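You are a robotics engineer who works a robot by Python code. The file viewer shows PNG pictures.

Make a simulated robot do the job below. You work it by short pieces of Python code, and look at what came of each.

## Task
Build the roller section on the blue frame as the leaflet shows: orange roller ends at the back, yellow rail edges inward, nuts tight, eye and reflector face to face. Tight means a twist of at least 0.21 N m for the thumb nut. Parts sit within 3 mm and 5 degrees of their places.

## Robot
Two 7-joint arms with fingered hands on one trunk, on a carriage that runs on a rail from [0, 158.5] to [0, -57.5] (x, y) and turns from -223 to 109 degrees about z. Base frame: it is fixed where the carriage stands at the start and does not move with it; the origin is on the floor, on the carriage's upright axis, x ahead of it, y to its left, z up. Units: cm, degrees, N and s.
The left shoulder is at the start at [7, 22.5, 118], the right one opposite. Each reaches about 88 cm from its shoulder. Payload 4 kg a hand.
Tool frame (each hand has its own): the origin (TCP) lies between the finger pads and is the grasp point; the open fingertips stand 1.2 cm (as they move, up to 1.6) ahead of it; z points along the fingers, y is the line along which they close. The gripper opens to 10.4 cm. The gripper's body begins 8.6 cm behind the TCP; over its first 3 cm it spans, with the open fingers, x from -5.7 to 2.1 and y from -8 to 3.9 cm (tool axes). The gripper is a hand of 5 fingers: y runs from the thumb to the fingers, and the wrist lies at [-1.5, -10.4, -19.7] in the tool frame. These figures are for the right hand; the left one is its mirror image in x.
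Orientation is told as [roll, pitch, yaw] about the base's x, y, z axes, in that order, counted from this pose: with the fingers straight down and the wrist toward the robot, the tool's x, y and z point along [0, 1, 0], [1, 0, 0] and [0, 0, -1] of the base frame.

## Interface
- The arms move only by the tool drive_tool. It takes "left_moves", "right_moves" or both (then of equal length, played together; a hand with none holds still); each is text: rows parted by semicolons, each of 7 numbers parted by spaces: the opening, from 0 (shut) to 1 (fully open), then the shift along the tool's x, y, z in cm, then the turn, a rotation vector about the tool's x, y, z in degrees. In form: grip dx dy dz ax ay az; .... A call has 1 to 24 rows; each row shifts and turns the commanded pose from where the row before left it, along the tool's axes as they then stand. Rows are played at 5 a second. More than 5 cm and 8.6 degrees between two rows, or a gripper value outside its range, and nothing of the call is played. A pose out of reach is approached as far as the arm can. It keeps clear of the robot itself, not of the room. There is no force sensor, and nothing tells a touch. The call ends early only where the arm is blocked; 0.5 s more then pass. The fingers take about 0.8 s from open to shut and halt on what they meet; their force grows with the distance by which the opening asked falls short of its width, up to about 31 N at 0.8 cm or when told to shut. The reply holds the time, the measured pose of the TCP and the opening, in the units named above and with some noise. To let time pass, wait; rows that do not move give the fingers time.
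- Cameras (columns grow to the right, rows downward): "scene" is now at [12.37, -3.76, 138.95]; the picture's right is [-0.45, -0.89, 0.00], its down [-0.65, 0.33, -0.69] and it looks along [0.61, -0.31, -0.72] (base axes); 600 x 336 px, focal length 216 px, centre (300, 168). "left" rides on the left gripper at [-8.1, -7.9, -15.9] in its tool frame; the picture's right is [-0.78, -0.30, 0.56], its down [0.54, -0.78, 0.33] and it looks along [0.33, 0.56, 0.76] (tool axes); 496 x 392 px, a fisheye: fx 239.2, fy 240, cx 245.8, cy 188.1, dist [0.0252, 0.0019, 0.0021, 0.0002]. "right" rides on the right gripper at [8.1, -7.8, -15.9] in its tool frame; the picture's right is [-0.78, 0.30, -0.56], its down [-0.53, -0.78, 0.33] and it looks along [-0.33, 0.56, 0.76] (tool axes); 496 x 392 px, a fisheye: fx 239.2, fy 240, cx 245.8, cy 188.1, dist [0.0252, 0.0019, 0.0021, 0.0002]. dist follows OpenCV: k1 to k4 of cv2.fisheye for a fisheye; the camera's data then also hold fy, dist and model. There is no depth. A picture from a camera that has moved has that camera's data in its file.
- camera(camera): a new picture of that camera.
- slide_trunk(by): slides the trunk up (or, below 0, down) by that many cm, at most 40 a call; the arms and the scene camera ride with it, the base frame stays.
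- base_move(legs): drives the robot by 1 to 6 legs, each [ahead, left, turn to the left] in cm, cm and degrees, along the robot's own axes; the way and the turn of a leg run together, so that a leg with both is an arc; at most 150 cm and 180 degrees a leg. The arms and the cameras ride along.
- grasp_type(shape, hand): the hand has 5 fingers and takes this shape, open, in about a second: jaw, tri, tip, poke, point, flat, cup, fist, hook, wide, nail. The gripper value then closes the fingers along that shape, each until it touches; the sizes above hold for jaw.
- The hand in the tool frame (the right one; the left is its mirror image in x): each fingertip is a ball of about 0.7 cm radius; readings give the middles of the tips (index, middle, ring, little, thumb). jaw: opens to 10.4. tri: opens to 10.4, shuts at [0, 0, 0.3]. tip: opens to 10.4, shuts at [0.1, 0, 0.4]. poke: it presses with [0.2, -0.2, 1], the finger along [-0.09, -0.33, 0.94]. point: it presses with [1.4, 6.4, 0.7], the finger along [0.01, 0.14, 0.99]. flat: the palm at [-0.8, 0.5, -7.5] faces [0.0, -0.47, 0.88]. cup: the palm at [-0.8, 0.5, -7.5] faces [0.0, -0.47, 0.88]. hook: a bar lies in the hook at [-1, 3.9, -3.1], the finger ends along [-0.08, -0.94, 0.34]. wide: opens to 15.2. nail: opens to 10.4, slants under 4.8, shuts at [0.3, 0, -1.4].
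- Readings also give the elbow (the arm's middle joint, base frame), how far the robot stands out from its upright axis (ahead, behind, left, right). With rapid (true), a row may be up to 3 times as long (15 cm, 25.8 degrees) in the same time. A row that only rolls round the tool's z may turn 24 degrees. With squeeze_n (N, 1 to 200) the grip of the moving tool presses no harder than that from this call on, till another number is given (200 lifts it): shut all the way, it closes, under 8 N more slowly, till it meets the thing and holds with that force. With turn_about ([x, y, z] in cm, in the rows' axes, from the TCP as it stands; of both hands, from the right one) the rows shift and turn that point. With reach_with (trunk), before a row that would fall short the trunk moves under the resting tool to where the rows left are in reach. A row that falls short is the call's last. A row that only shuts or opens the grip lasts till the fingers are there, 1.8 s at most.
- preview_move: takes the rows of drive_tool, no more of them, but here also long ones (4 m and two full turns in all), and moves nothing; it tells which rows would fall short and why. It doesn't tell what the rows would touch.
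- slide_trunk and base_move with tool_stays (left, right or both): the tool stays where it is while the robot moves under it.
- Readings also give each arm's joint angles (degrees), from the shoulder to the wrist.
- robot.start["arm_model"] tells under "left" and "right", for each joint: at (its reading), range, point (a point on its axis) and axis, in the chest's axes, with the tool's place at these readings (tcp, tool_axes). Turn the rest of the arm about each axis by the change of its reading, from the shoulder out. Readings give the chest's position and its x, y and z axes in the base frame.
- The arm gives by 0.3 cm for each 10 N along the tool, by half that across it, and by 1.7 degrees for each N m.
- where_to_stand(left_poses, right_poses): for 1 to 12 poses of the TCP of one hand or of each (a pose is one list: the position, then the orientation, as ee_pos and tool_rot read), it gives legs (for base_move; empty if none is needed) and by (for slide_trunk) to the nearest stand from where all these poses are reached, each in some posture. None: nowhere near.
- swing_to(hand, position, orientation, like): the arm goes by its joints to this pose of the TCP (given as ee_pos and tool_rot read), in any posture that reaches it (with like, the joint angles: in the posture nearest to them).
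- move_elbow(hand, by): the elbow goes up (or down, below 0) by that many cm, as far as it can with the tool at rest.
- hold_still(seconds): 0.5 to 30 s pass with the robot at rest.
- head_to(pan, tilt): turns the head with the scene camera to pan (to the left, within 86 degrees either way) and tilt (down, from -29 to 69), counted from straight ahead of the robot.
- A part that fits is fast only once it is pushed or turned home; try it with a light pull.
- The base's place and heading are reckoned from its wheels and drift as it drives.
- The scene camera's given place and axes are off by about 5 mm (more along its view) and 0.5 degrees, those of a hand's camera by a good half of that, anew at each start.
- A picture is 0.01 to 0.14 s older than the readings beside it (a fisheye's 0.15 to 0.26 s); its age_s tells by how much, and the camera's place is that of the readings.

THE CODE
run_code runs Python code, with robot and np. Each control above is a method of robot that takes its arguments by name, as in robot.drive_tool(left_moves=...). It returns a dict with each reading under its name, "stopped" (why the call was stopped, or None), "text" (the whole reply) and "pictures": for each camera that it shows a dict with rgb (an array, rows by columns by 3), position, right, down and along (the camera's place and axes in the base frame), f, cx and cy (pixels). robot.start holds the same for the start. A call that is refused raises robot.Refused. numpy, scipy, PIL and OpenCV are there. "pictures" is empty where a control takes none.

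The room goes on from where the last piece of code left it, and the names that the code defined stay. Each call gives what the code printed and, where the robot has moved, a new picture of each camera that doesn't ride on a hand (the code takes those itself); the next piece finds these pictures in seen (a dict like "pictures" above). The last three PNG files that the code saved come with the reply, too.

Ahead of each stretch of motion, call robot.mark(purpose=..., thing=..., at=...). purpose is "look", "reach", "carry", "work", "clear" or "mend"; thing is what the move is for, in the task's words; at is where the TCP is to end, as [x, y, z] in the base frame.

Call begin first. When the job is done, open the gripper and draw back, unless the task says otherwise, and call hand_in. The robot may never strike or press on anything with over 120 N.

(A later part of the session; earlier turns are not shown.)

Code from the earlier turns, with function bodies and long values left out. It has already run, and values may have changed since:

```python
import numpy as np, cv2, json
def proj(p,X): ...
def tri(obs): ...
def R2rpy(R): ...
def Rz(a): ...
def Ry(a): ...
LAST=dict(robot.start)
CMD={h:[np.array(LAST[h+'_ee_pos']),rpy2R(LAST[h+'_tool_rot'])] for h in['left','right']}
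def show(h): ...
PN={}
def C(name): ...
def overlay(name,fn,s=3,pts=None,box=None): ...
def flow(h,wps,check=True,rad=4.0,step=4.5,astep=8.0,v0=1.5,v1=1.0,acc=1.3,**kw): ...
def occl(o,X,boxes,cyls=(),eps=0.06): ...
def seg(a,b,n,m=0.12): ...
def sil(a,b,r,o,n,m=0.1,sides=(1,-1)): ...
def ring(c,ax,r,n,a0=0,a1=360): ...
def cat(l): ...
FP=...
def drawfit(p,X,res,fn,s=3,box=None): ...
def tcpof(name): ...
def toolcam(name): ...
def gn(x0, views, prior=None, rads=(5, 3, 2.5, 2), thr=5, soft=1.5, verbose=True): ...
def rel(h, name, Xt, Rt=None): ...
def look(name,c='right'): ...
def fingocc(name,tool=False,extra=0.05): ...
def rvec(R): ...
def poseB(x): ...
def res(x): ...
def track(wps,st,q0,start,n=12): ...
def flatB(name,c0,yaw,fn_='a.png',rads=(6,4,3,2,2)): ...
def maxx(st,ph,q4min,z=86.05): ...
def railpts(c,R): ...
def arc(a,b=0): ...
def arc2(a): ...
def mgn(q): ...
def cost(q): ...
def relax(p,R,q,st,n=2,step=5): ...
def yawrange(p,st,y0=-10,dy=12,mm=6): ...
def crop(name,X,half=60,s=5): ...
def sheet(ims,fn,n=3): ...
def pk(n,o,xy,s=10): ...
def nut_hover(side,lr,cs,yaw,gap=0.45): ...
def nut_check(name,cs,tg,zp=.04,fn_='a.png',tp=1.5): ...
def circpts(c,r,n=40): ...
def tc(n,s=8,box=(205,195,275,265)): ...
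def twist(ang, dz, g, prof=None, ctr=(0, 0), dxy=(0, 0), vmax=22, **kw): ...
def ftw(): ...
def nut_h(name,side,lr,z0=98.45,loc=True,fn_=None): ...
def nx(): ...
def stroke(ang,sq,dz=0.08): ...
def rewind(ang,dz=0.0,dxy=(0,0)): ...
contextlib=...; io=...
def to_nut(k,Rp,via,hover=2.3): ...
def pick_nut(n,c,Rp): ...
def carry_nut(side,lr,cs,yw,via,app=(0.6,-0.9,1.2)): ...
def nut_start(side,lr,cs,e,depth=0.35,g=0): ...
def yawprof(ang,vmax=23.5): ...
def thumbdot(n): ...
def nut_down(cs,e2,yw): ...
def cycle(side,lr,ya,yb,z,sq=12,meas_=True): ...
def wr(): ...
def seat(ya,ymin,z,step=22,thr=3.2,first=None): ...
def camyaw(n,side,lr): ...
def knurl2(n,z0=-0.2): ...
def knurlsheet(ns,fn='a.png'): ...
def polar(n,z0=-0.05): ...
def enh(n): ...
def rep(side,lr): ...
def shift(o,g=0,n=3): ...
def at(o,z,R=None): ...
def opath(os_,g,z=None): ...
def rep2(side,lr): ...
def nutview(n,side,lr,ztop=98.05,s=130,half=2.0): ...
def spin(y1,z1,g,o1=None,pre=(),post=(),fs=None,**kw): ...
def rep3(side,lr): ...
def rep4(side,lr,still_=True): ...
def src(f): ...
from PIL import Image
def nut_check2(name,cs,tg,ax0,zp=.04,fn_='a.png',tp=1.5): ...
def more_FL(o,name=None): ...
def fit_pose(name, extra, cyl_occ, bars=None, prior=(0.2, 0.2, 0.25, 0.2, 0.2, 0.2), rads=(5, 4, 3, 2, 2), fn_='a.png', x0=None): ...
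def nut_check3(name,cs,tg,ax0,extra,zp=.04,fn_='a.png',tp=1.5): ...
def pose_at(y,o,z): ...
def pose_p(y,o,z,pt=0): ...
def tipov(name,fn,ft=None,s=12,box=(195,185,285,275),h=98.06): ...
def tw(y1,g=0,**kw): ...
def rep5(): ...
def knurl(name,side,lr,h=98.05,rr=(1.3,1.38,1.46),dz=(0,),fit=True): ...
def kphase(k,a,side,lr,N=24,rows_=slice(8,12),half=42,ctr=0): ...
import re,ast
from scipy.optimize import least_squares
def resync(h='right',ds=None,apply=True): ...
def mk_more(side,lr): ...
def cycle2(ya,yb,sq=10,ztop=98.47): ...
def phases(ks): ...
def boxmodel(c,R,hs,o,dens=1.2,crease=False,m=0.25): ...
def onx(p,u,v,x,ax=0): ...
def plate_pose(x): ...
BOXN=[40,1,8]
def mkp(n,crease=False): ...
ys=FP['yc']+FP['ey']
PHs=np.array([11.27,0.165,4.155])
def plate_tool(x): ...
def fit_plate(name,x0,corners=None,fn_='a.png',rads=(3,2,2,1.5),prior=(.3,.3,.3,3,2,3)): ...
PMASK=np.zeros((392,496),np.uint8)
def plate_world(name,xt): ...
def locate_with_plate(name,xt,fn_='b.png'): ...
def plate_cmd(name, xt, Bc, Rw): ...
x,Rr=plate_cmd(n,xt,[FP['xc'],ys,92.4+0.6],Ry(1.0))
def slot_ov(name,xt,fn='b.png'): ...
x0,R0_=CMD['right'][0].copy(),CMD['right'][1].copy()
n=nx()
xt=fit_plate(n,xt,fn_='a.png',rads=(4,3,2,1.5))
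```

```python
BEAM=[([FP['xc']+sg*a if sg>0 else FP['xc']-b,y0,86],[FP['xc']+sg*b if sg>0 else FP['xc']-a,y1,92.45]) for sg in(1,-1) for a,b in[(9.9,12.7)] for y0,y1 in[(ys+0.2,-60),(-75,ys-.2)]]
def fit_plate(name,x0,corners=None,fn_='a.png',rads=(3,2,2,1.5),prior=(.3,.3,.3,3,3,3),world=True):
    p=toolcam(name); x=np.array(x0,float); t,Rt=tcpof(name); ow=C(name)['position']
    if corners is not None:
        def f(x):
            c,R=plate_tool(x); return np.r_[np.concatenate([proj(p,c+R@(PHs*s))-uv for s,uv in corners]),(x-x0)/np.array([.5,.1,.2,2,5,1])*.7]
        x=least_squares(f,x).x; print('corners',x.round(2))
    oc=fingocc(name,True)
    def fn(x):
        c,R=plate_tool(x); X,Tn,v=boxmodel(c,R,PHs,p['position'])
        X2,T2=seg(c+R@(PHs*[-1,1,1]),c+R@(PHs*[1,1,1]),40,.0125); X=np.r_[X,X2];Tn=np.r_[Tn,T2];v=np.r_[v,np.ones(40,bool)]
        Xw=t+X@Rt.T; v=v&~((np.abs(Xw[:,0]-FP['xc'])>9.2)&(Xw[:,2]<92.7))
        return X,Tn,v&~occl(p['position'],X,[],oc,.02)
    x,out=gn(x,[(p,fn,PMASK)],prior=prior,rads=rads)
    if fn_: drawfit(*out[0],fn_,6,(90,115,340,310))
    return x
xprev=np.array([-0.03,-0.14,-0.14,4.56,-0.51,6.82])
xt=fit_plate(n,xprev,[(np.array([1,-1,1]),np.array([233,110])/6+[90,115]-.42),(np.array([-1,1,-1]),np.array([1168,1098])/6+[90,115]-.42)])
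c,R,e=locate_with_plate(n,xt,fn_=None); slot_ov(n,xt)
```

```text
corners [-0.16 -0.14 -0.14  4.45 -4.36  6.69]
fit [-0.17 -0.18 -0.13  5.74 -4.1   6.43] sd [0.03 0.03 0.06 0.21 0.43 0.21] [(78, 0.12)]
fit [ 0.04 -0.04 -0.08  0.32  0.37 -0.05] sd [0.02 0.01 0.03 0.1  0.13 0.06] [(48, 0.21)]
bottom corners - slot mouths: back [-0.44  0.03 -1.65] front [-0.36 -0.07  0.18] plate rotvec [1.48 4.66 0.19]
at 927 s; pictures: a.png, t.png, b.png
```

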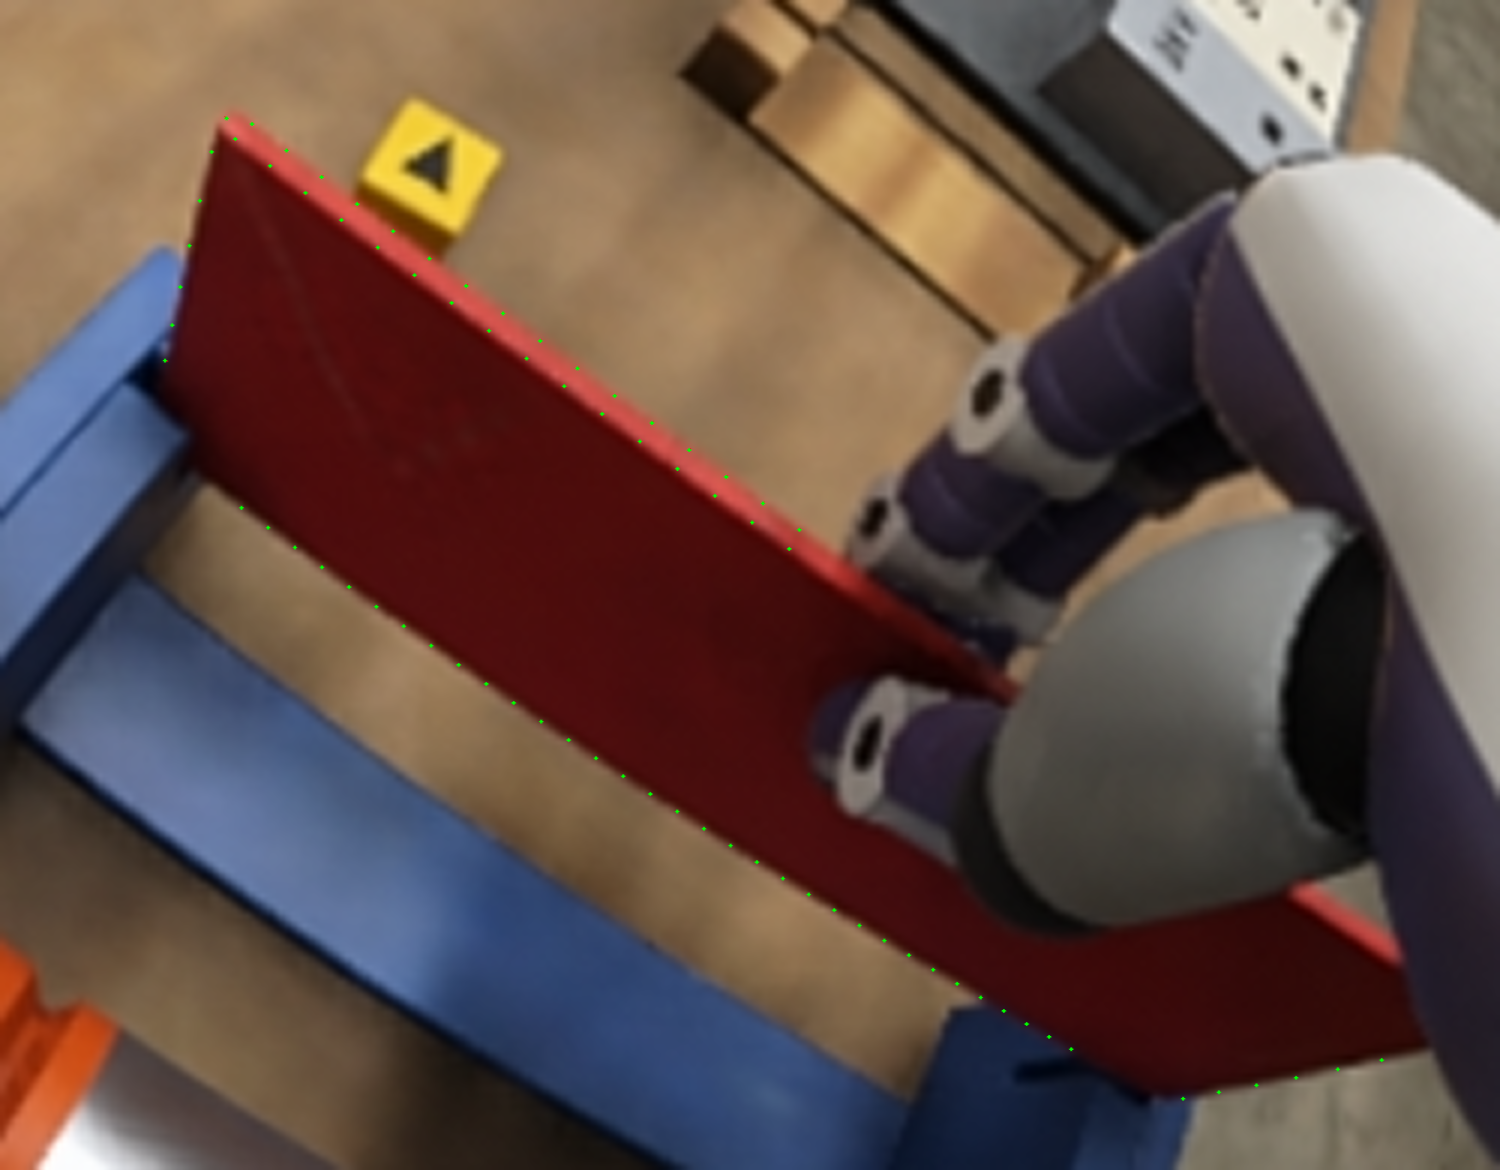

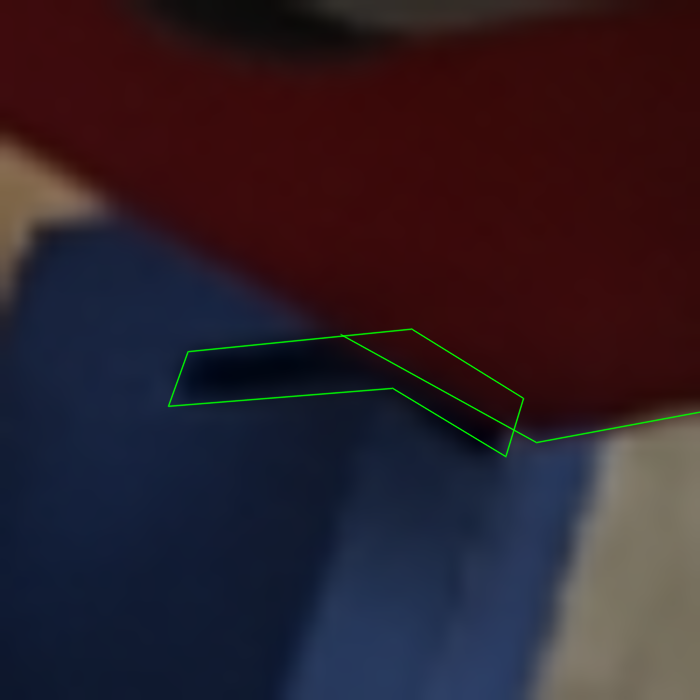

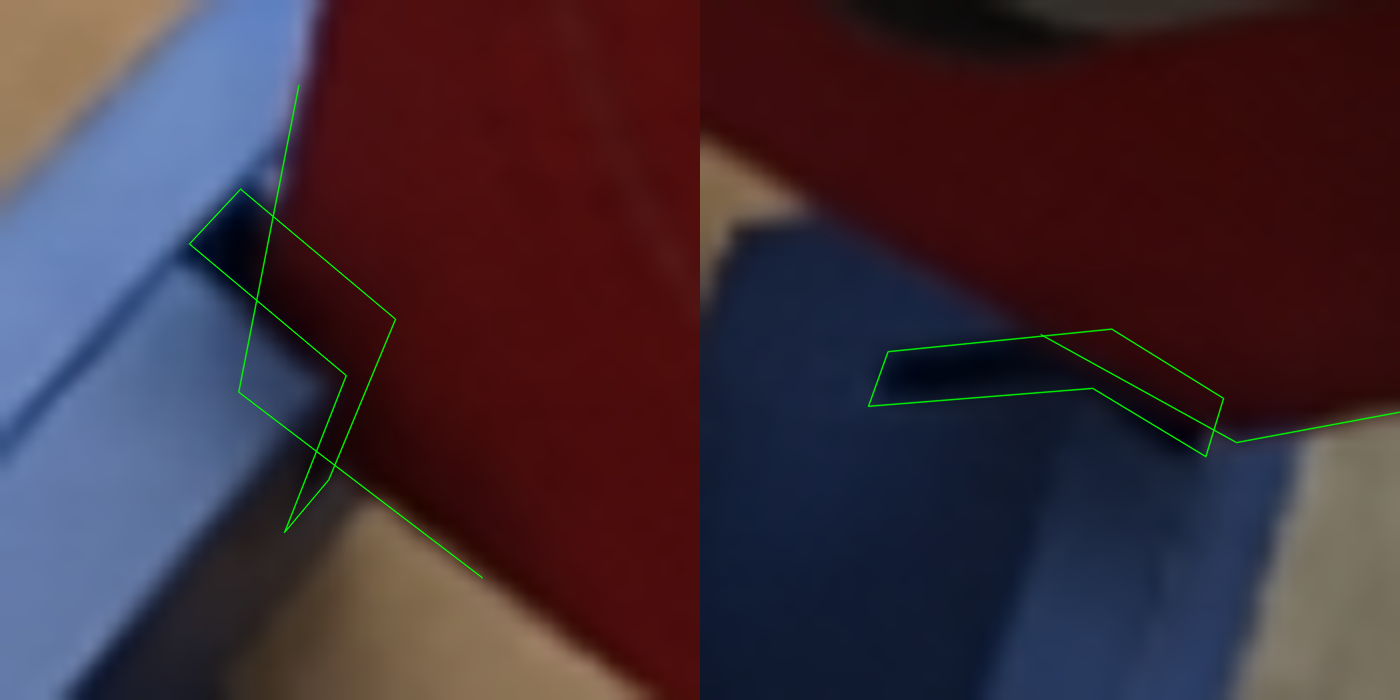

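```python
x0,R0_=CMD['right'][0].copy(),CMD['right'][1].copy()
flow('right',[(x0+[0.3,0.14,0.0],Rz(-0.25)@Ry(-0.7)@R0_,0,.05),(x0+[0.3,0.14,-0.2],Rz(-0.25)@Ry(-2.2)@R0_,0)],step=.12,astep=.8,v0=.12,v1=.1,acc=.1)
n=nx(); look(n); show('right'); print(LAST['right_fingertips'])
def fit_plate_ms(name,x0):
    best_=None
    for dy in(0,-1.2,-2.4,1.2,2.4):
        x=np.array(x0,float); x[4]+=dy; x[0]+=dy*0.045
        f=io.StringIO()
        with contextlib.redirect_stdout(f): x=fit_plate(name,x,fn_=None)
        k,r=ast.literal_eval(f.getvalue().strip().split('] [')[-1].join(['[','']))[0]
        if best_ is None or r/k<best_[0]: best_=(r/k,x)
    return fit_plate(name,best_[1])
xt=fit_plate_ms(n,xt); c,R,e=locate_with_plate(n,xt,fn_=None); slot_ov(n,xt)
```

```text
right t 929.0 pos [ 61.24 -73.08  98.59] rot [2.1, -5.0, -83.3] gap 0.01 | meas-cmd [-0.22 -0.17  0.06] [-0.24 -0.15  0.18] 
   q [57.8, 66.7, -70.6, 102.2, 46.2, -112.8, 136.0] elbow [38.62, -86.84, 122.19] chest [0.04, -45.11, 129.44]
[[0.81, 0.57, 0.35], [-0.81, 0.36, 0.36], [-2.46, -0.39, -6.54], [-3.71, -0.61, -7.1], [0.04, -0.8, 0.27]]
fit [-0.16 -0.18 -0.13  5.62 -3.32  6.71] sd [0.03 0.03 0.05 0.17 0.36 0.19] [(80, 0.14)]
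fit [ 0.05 -0.11 -0.1   0.42  0.34 -0.06] sd [0.02 0.01 0.03 0.1  0.13 0.06] [(46, 0.25)]
bottom corners - slot mouths: back [ 0.18  0.03 -1.12] front [ 0.18  0.   -0.59] plate rotvec [1.13 1.36 0.05]
at 929 s; pictures: scene, a.png, t.png, b.png
```

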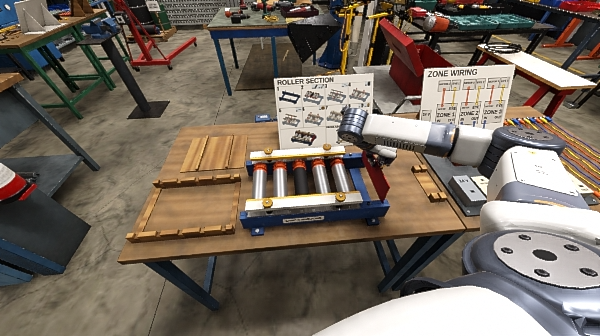

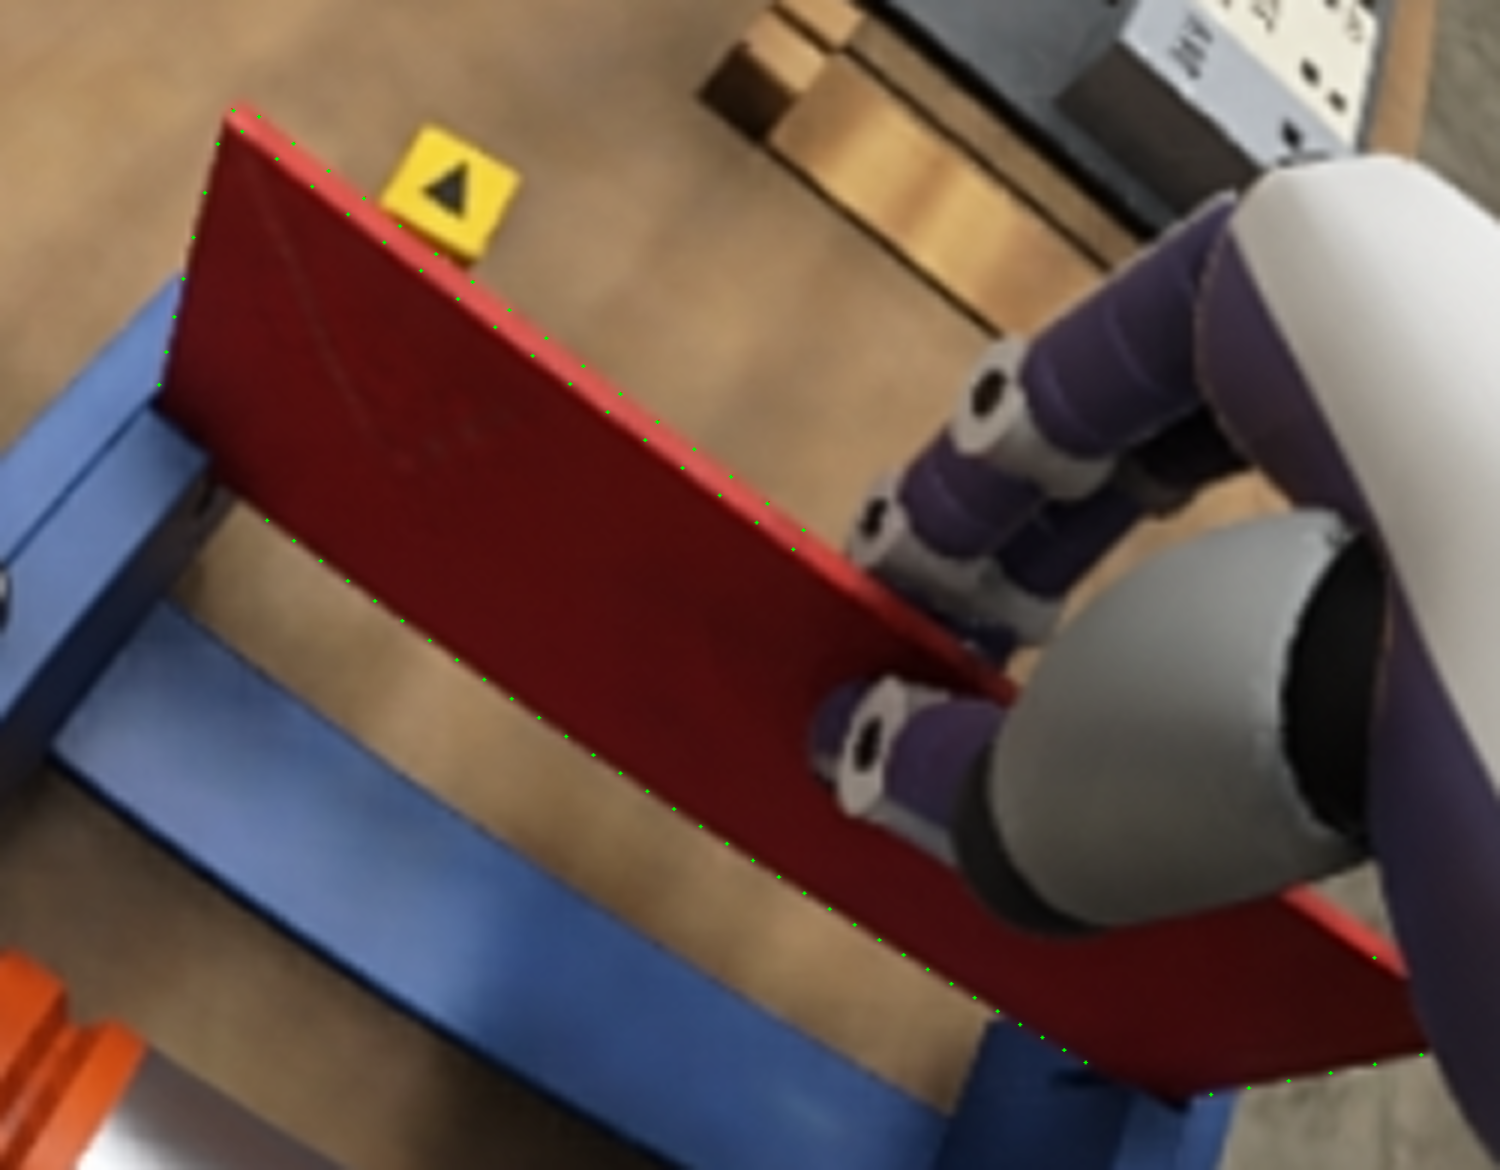

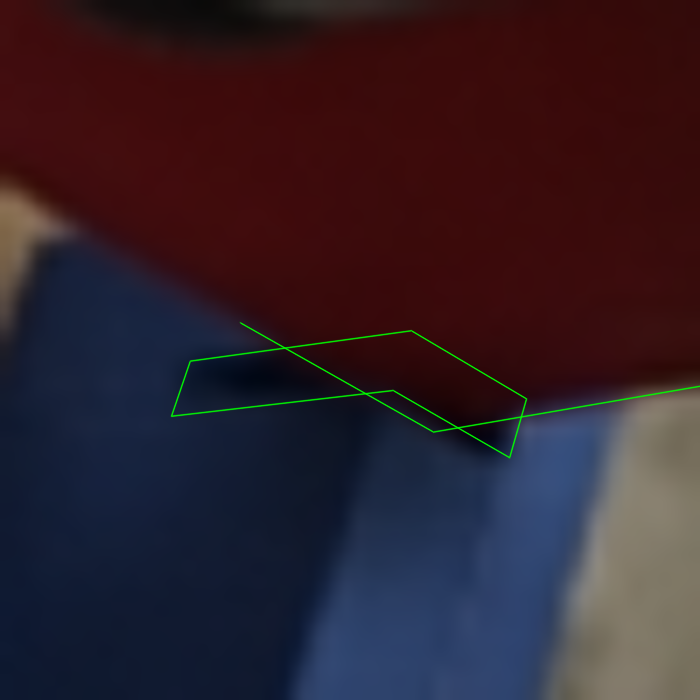

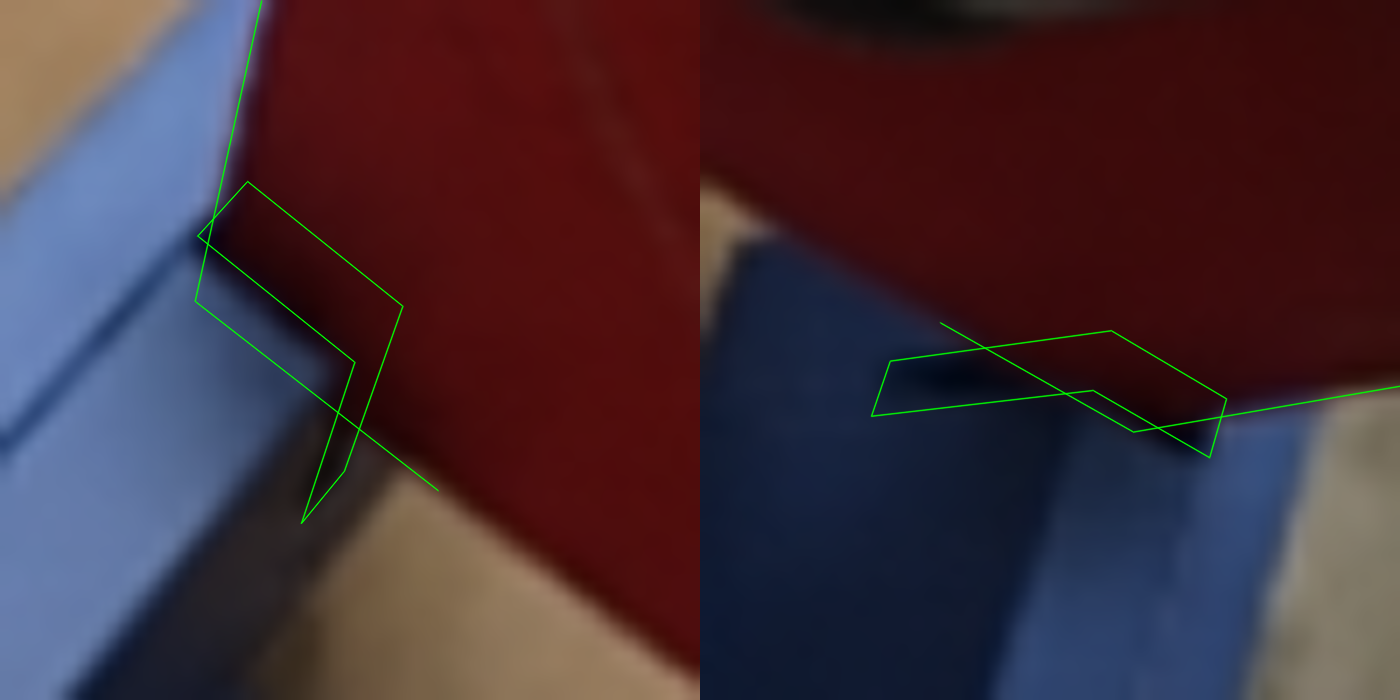

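```python
x0,R0_=CMD['right'][0].copy(),CMD['right'][1].copy()
flow('right',[(x0+[-0.3,0.04,-0.7],Ry(-0.7)@R0_,0,.2),(x0+[-0.36,0.06,-2.45],Ry(-1.0)@R0_,0)],step=.5,astep=1,v0=.25,v1=.15,acc=.15)
n=nx(); look(n); show('right'); print(LAST['right_fingertips'])
xt=fit_plate_ms(n,xt); c,R,e=locate_with_plate(n,xt,fn_=None); slot_ov(n,xt)
```

```text
right t 931.0 pos [ 60.93 -73.05  96.42] rot [3.3, -4.6, -83.5] gap 0.01 | meas-cmd [-0.17 -0.2   0.34] [ 0.29 -0.29  0.08] 
   q [55.9, 66.4, -72.4, 102.0, 45.0, -109.7, 139.1] elbow [38.46, -86.45, 121.7] chest [-0.12, -45.16, 129.79]
[[0.81, 0.57, 0.35], [-0.81, 0.36, 0.36], [-2.46, -0.39, -6.54], [-3.71, -0.61, -7.1], [0.08, -0.8, 0.31]]
fit [-0.14 -0.13 -0.2   4.63 -3.32  6.51] sd [0.03 0.03 0.06 0.19 0.47 0.24] [(75, 0.1)]
fit [ 0.06  0.02 -0.07  0.29  0.39 -0.07] sd [0.02 0.01 0.02 0.1  0.13 0.06] [(42, 0.21)]
bottom corners - slot mouths: back [ 0.06  0.12 -2.86] front [ 0.06  0.1  -2.81] plate rotvec [0.48 0.15 0.05]
at 931 s; pictures: scene, a.png, t.png, b.png
```

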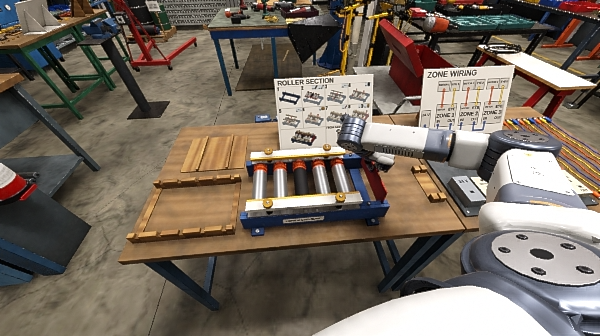

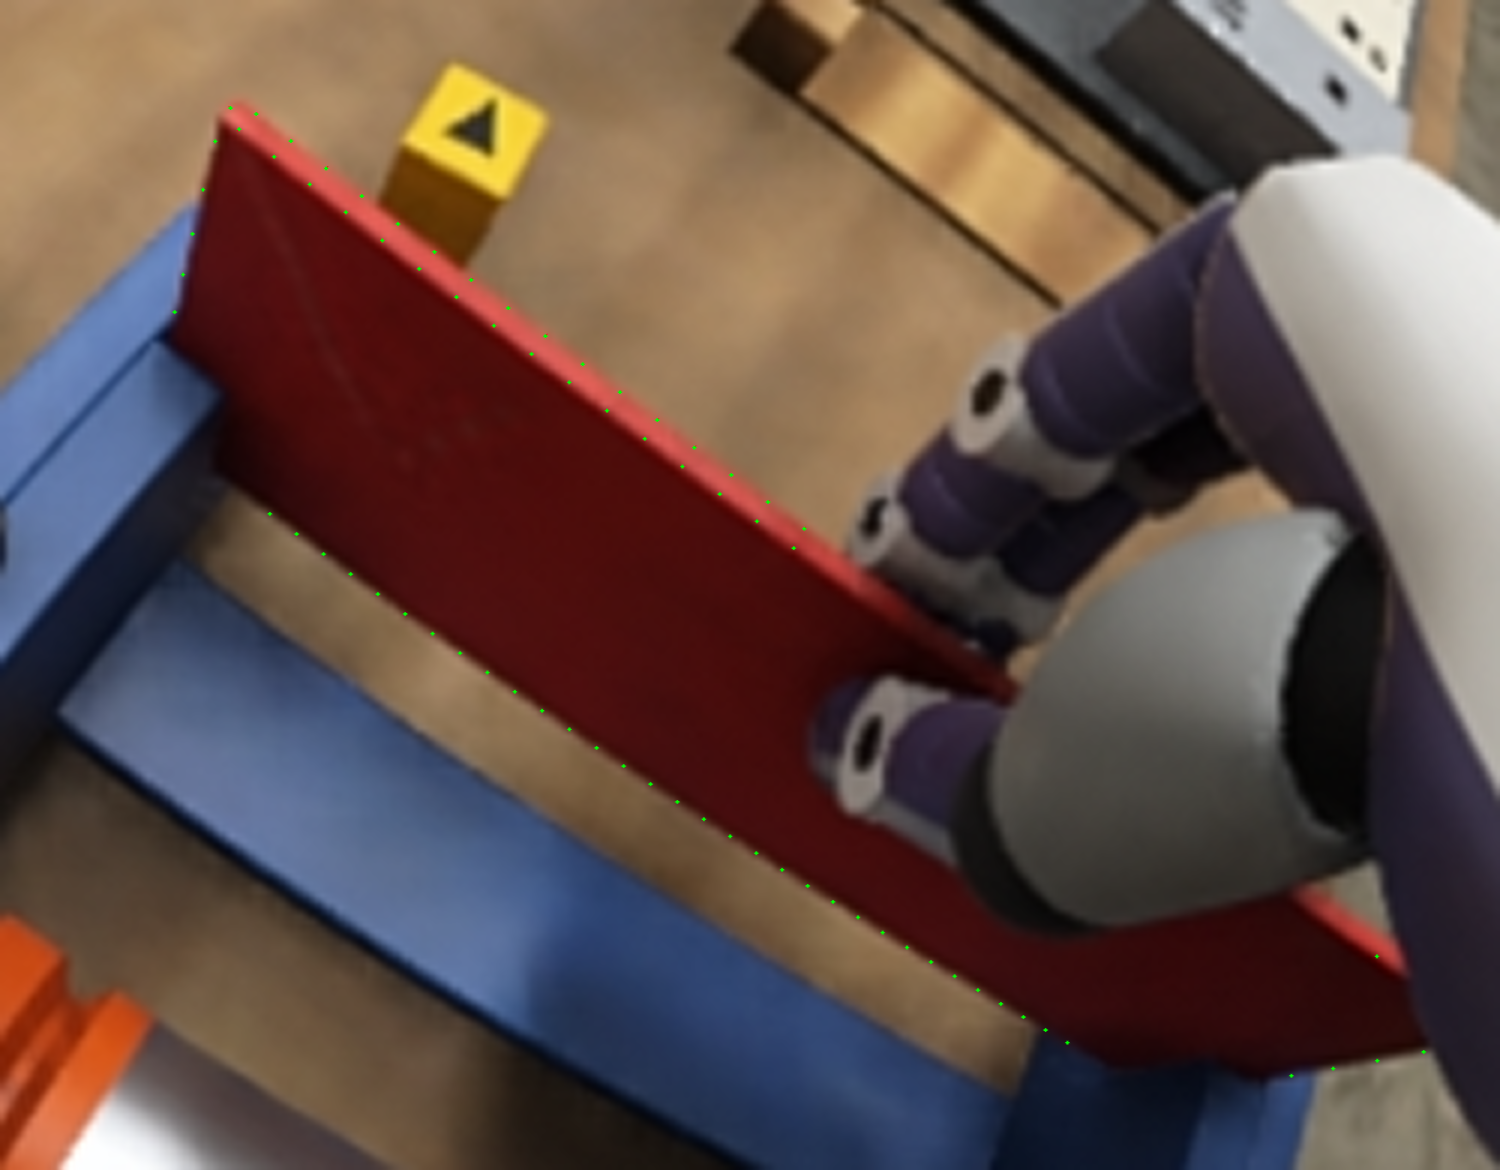

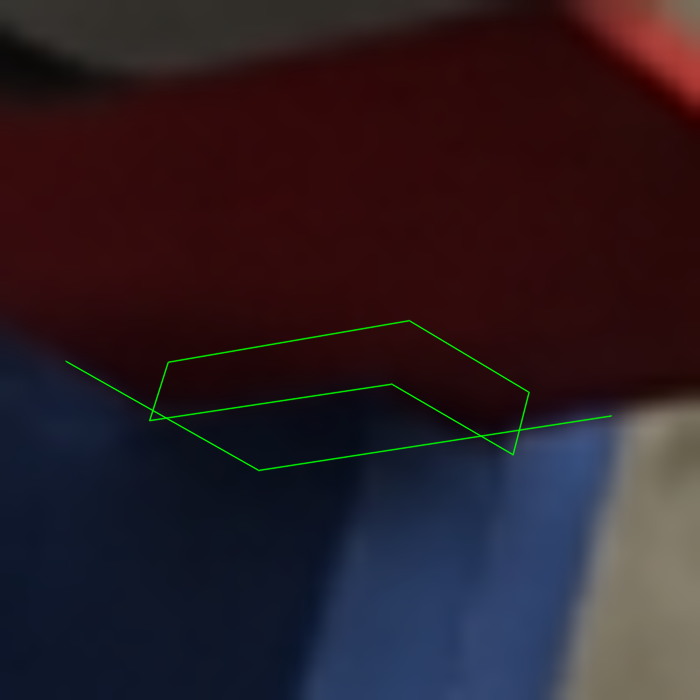

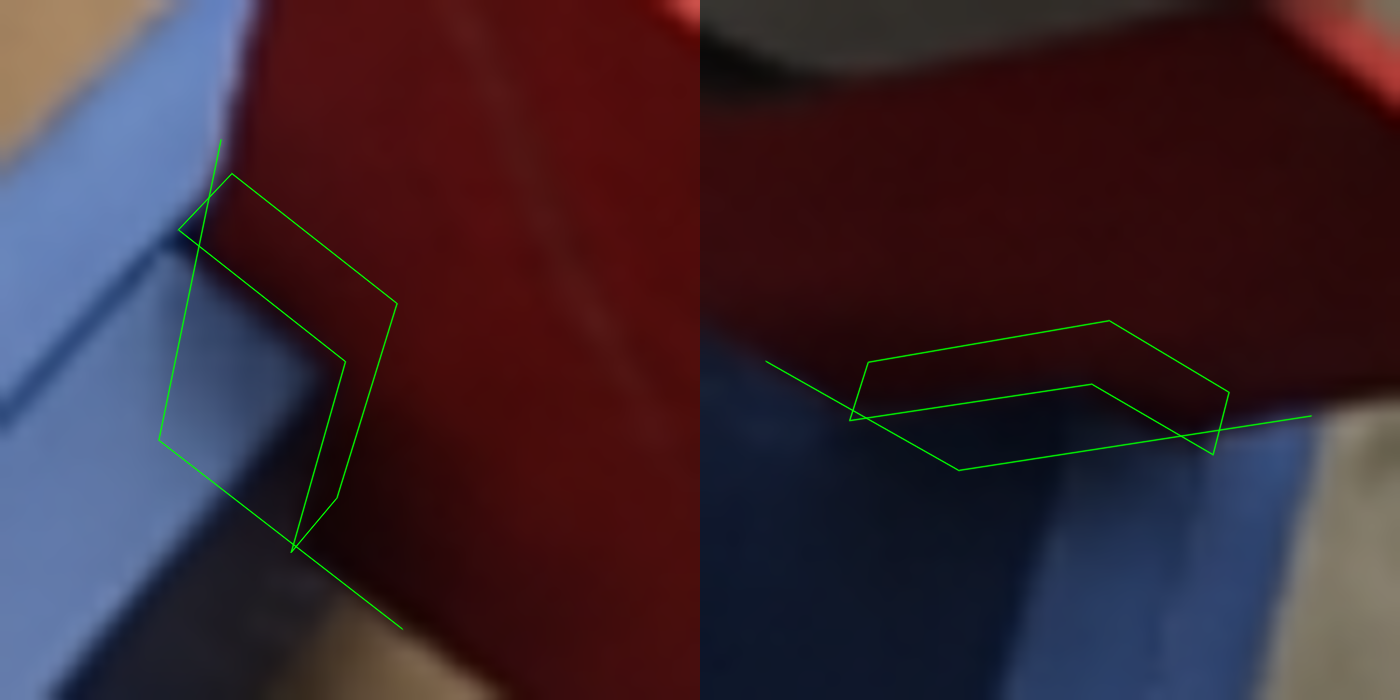

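```python
PLW=(c.copy(),R.copy())
for k in ['R287','R288']: PN[k]=np.zeros(6)
E0=np.array([71.57,-81.82,87.5])
sheet([crop(k,E0,40,6) for k in ['R214','R215','R260','R261','R287','R124']],'a.png',3)
Rf=np.array([84.5,-91,87.5])
sheet([crop(k,Rf,30,8) for k in ['R287','R288','R289','R290','R124','R145']],'b.png',3)
sheet([crop(k,[x,-68.25,92.8],20,12) for k,x in [('R146',49.65),('R289',72.39),('R290',72.39),('R289',49.65),('R124',72.39),('R117',49.65)]],'c.png',3)
```

```text
at 931 s; pictures: a.png, b.png, c.png
```

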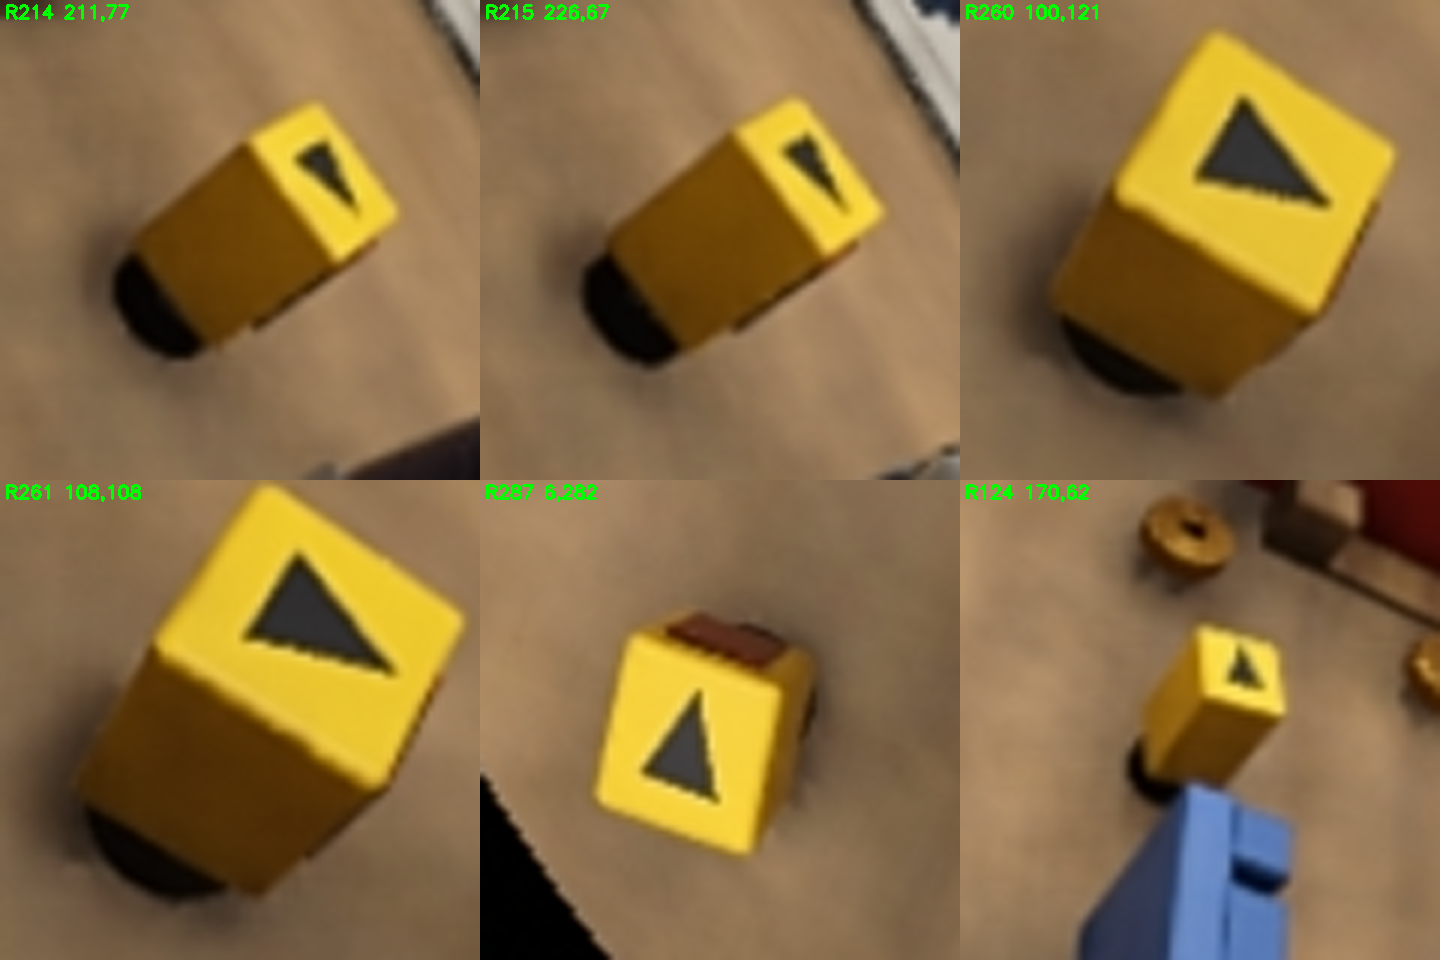

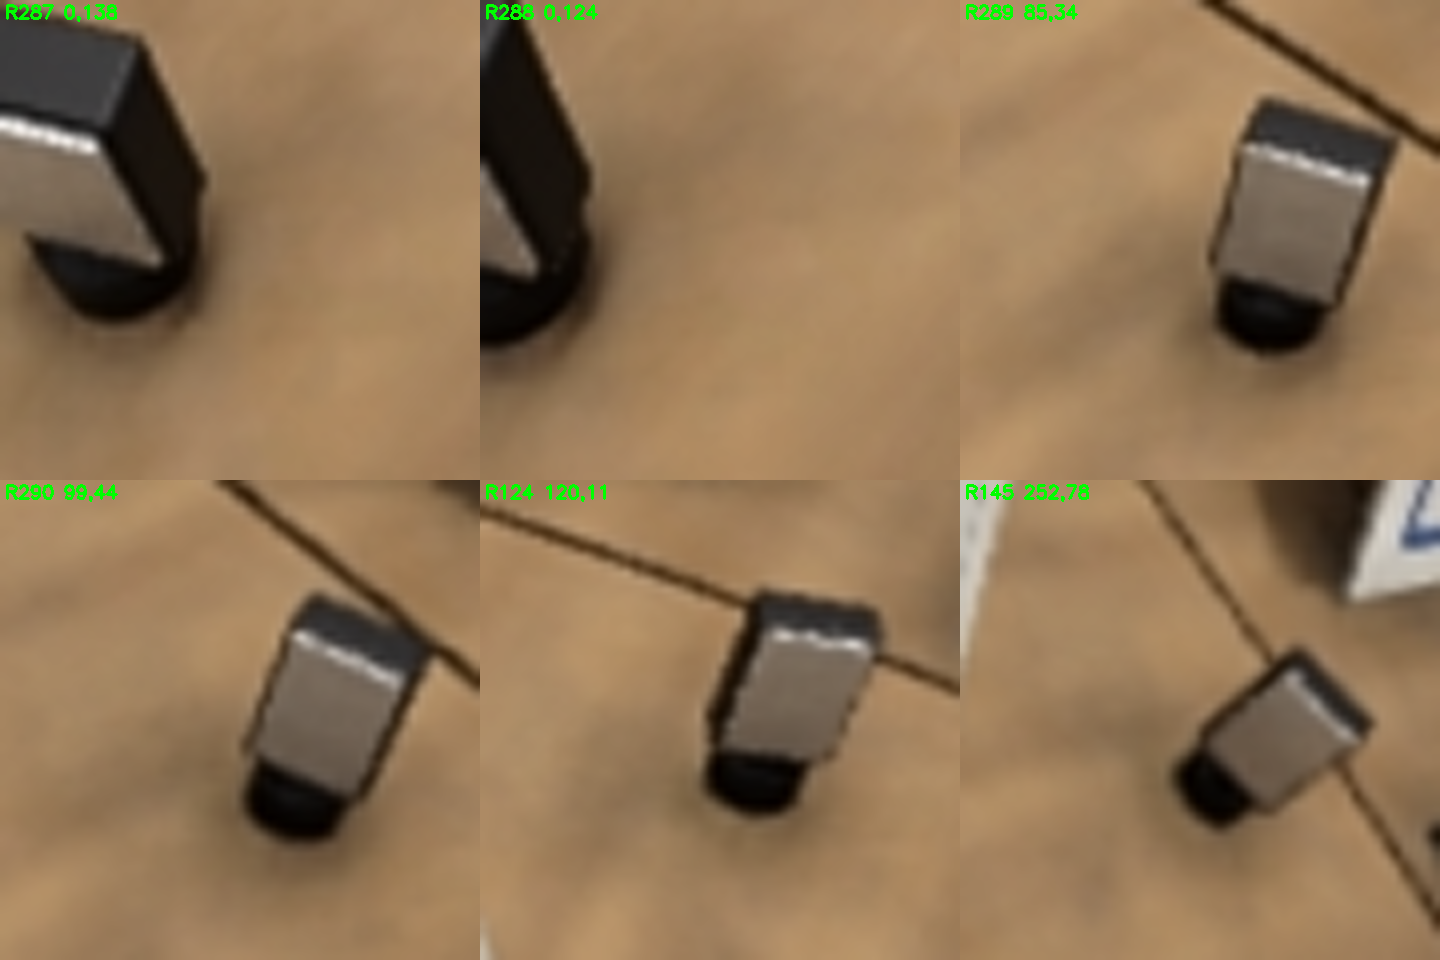

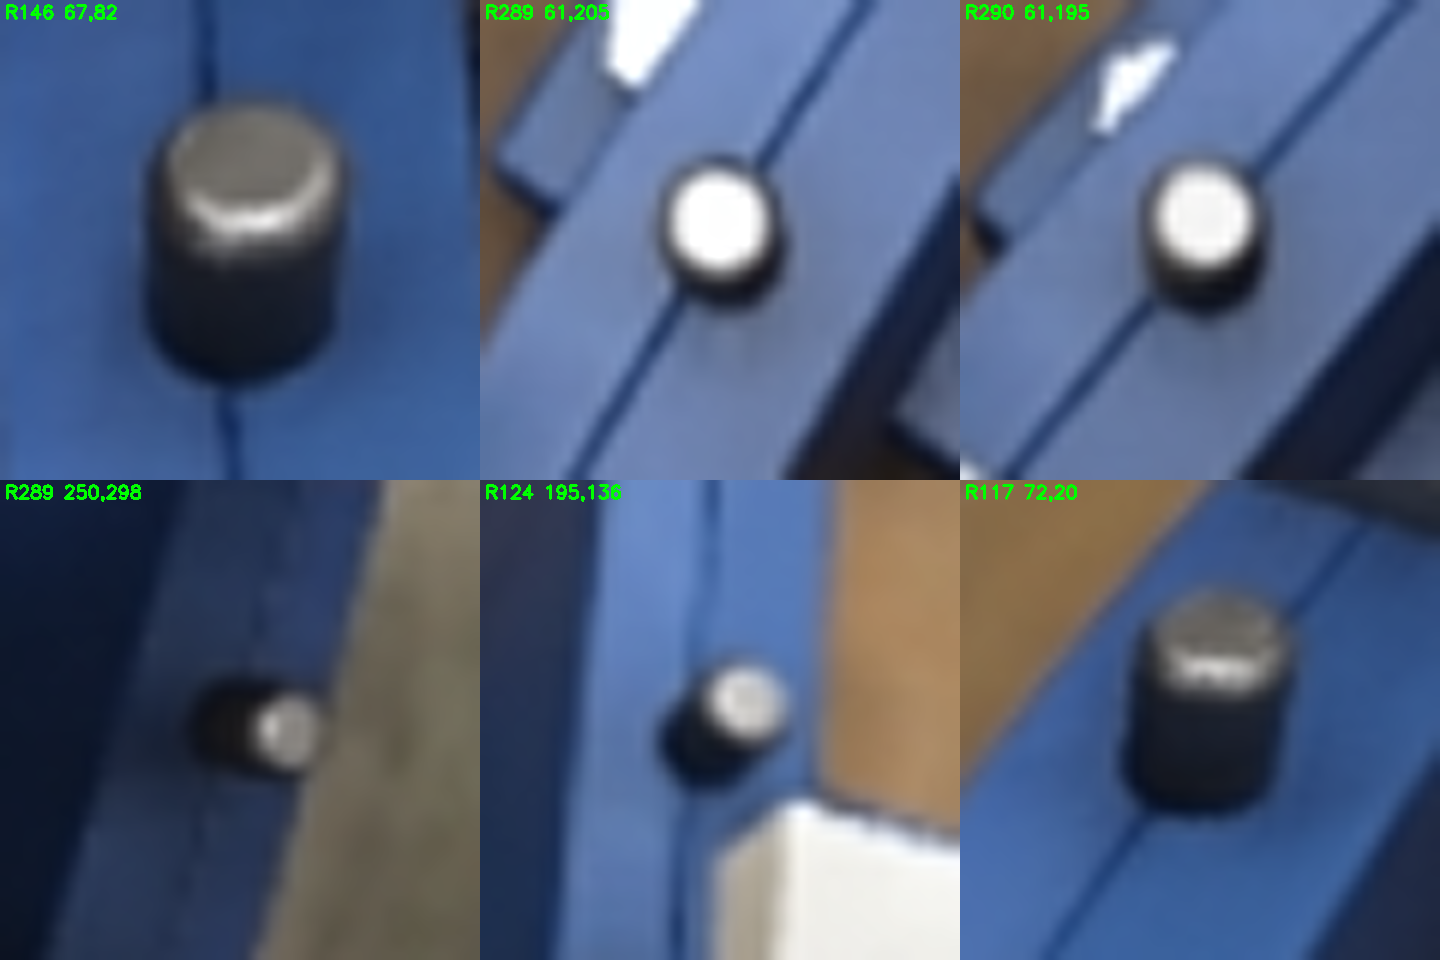

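```python
def partmodel(b,R,S,o,crease=True,skip_lens=True):
    # b: foot bottom centre; R axes (x = facing direction, z up); S: hx,hy,z0,z1,r,cx
    global BOXN
    hs=np.array([S['hx'],S['hy'],(S['z1']-S['z0'])/2]); c=b+R@[S.get('cx',0),0,(S['z0']+S['z1'])/2]
    keep=BOXN; BOXN=[5,5,7]; X,Tn,v=boxmodel(c,R,hs,o,crease=False)
    if crease:
        X_,T_,v2=boxmodel(c,R,hs,o,crease=True); loc=(X_-c)@R; v=v|(v2&(loc[:,2]>hs[2]-1e-3)&S.get('topcrease',True))
    BOXN=keep
    loc=(X-c)@R
    if skip_lens and (R.T@(o-c))[0]<hs[0]+3: v=v&~((loc[:,0]>hs[0]-1e-3)&(loc[:,2]<hs[2]-1e-3))
    ft=(b,b+R@[0,0,S['z0']],S['r'])
    v=v&~occl(o,X,[],[ft],.02)
    E=[ring(b,R[:,2],S['r'],24)]+sil(ft[0],ft[1],S['r'],o,3,.2); X2,T2=cat(E)
    v2=~occl(o,X2,[],[ft],.02)&~occl(R.T@(o-c),(X2-c)@R,[(-hs-.06,hs+.06)],(),.02)
    return np.r_[X,X2],np.r_[Tn,T2],np.r_[v,v2]
def fit_part_world(ks,b0,yaw0,S0,prior,rads=(5,3,2,2),fn_='a.png',half=40,s=6,occ=None):
    keys=['hx','hy','z0','z1','r','cx']
    def par(x):
        S=dict(S0); S.update({k:S0.get(k,0)+x[4+i] for i,k in enumerate(keys)}); return np.array(b0)+x[:3],Rz(yaw0+x[3]),S
    def mk(n):
        p=C(n); oc=fingocc(n,False)
        def fn(x):
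            b,R,S=par(x); X,Tn,v=partmodel(b,R,S,p['position']); v=v&~occl(p['position'],X,[],oc,.02)
            if occ is not None: v&=~occ(p['position'],X)
            return X,Tn,v
        return (p,fn,True)
    x,out=gn(np.zeros(10),[mk(k) for k in ks],prior=prior,rads=rads); b,R,S=par(x); ims=[]
    for k,o_ in zip(ks,out):
        u,v=proj(o_[0],b+[0,0,2.6]).astype(int); u=int(np.clip(u,half,496-half)); v=int(np.clip(v,half,392-half))
        drawfit(*o_,'/tmp/t.png',s,(u-half,v-half,u+half,v+half)); ims.append(np.array(Image.open('/tmp/t.png')))
    if fn_: sheet(ims,fn_,3)
    print(b.round(2),round(yaw0+x[3],1),{k:round(float(v),2) for k,v in S.items()}); return b,yaw0+x[3],S
bE,yE,SE=fit_part_world(['R214','R215','R260','R261','R287'],[71.57,-81.82,84.73],-78.8,dict(hx=1.27,hy=1.21,z0=1.2,z1=5.13,r=1.1,cx=0),[.3,.3,.03,3,.1,.1,.3,.2,.2,.1])
P1=tri([pk('R289',(85,34),(1243-960,143),8),pk('R124',(120,11),(772-480,628-480),8),pk('R145',(252,78),(1290-960,668-480),8)]); print(P1)
P2=tri([pk('R289',(85,34),(1372-960,177),8),pk('R124',(120,11),(872-480,642-480),8),pk('R145',(252,78),(1358-960,735-480),8),pk('R287',(0,138),(100,142),8)]); print(P2)
P3=tri([pk('R289',(85,34),(1397-960,137),8),pk('R287',(0,138),(140,40),8),pk('R290',(99,44),(432,652-480),8)]); print(P3)
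P4=tri([pk('R289',(85,34),(1337-960,307),8),pk('R287',(0,138),(165,265),8),pk('R124',(120,11),(828-480,757-480),8)]); print(P4)
```

```text
fit [ 0.02  0.02  0.09 -0.54 -0.01 -0.05  0.21 -0.16  0.05  0.01] sd [0.01 0.01 0.02 0.29 0.01 0.01 0.03 0.03 0.01 0.01] [(45, 0.31), (46, 0.29), (44, 0.31), (40, 0.46), (47, 0.72)]
[ 71.59 -81.8   84.82] -79.3 {'hx': 1.26, 'hy': 1.16, 'z0': 1.41, 'z1': 4.97, 'r': 1.15, 'cx': 0.01}
(array([ 84.28909429, -91.17060525,  90.30502649]), [[-0.0, -0.1], [0.6, -0.5], [-0.6, 0.2]])
(array([ 82.15872692, -92.77727608,  89.95546285]), [[0.2, -0.2], [0.8, -0.5], [-0.9, 0.1], [-0.0, 0.2]])
(array([ 82.63413998, -94.10108904,  89.73556407]), [[-0.5, 0.6], [1.1, 1.2], [0.1, -1.4]])
(array([ 82.03559317, -92.70489713,  86.49633965]), [[-0.2, -0.5], [0.6, 0.8], [-0.1, -0.1]])
at 931 s; pictures: t.png, a.png
```

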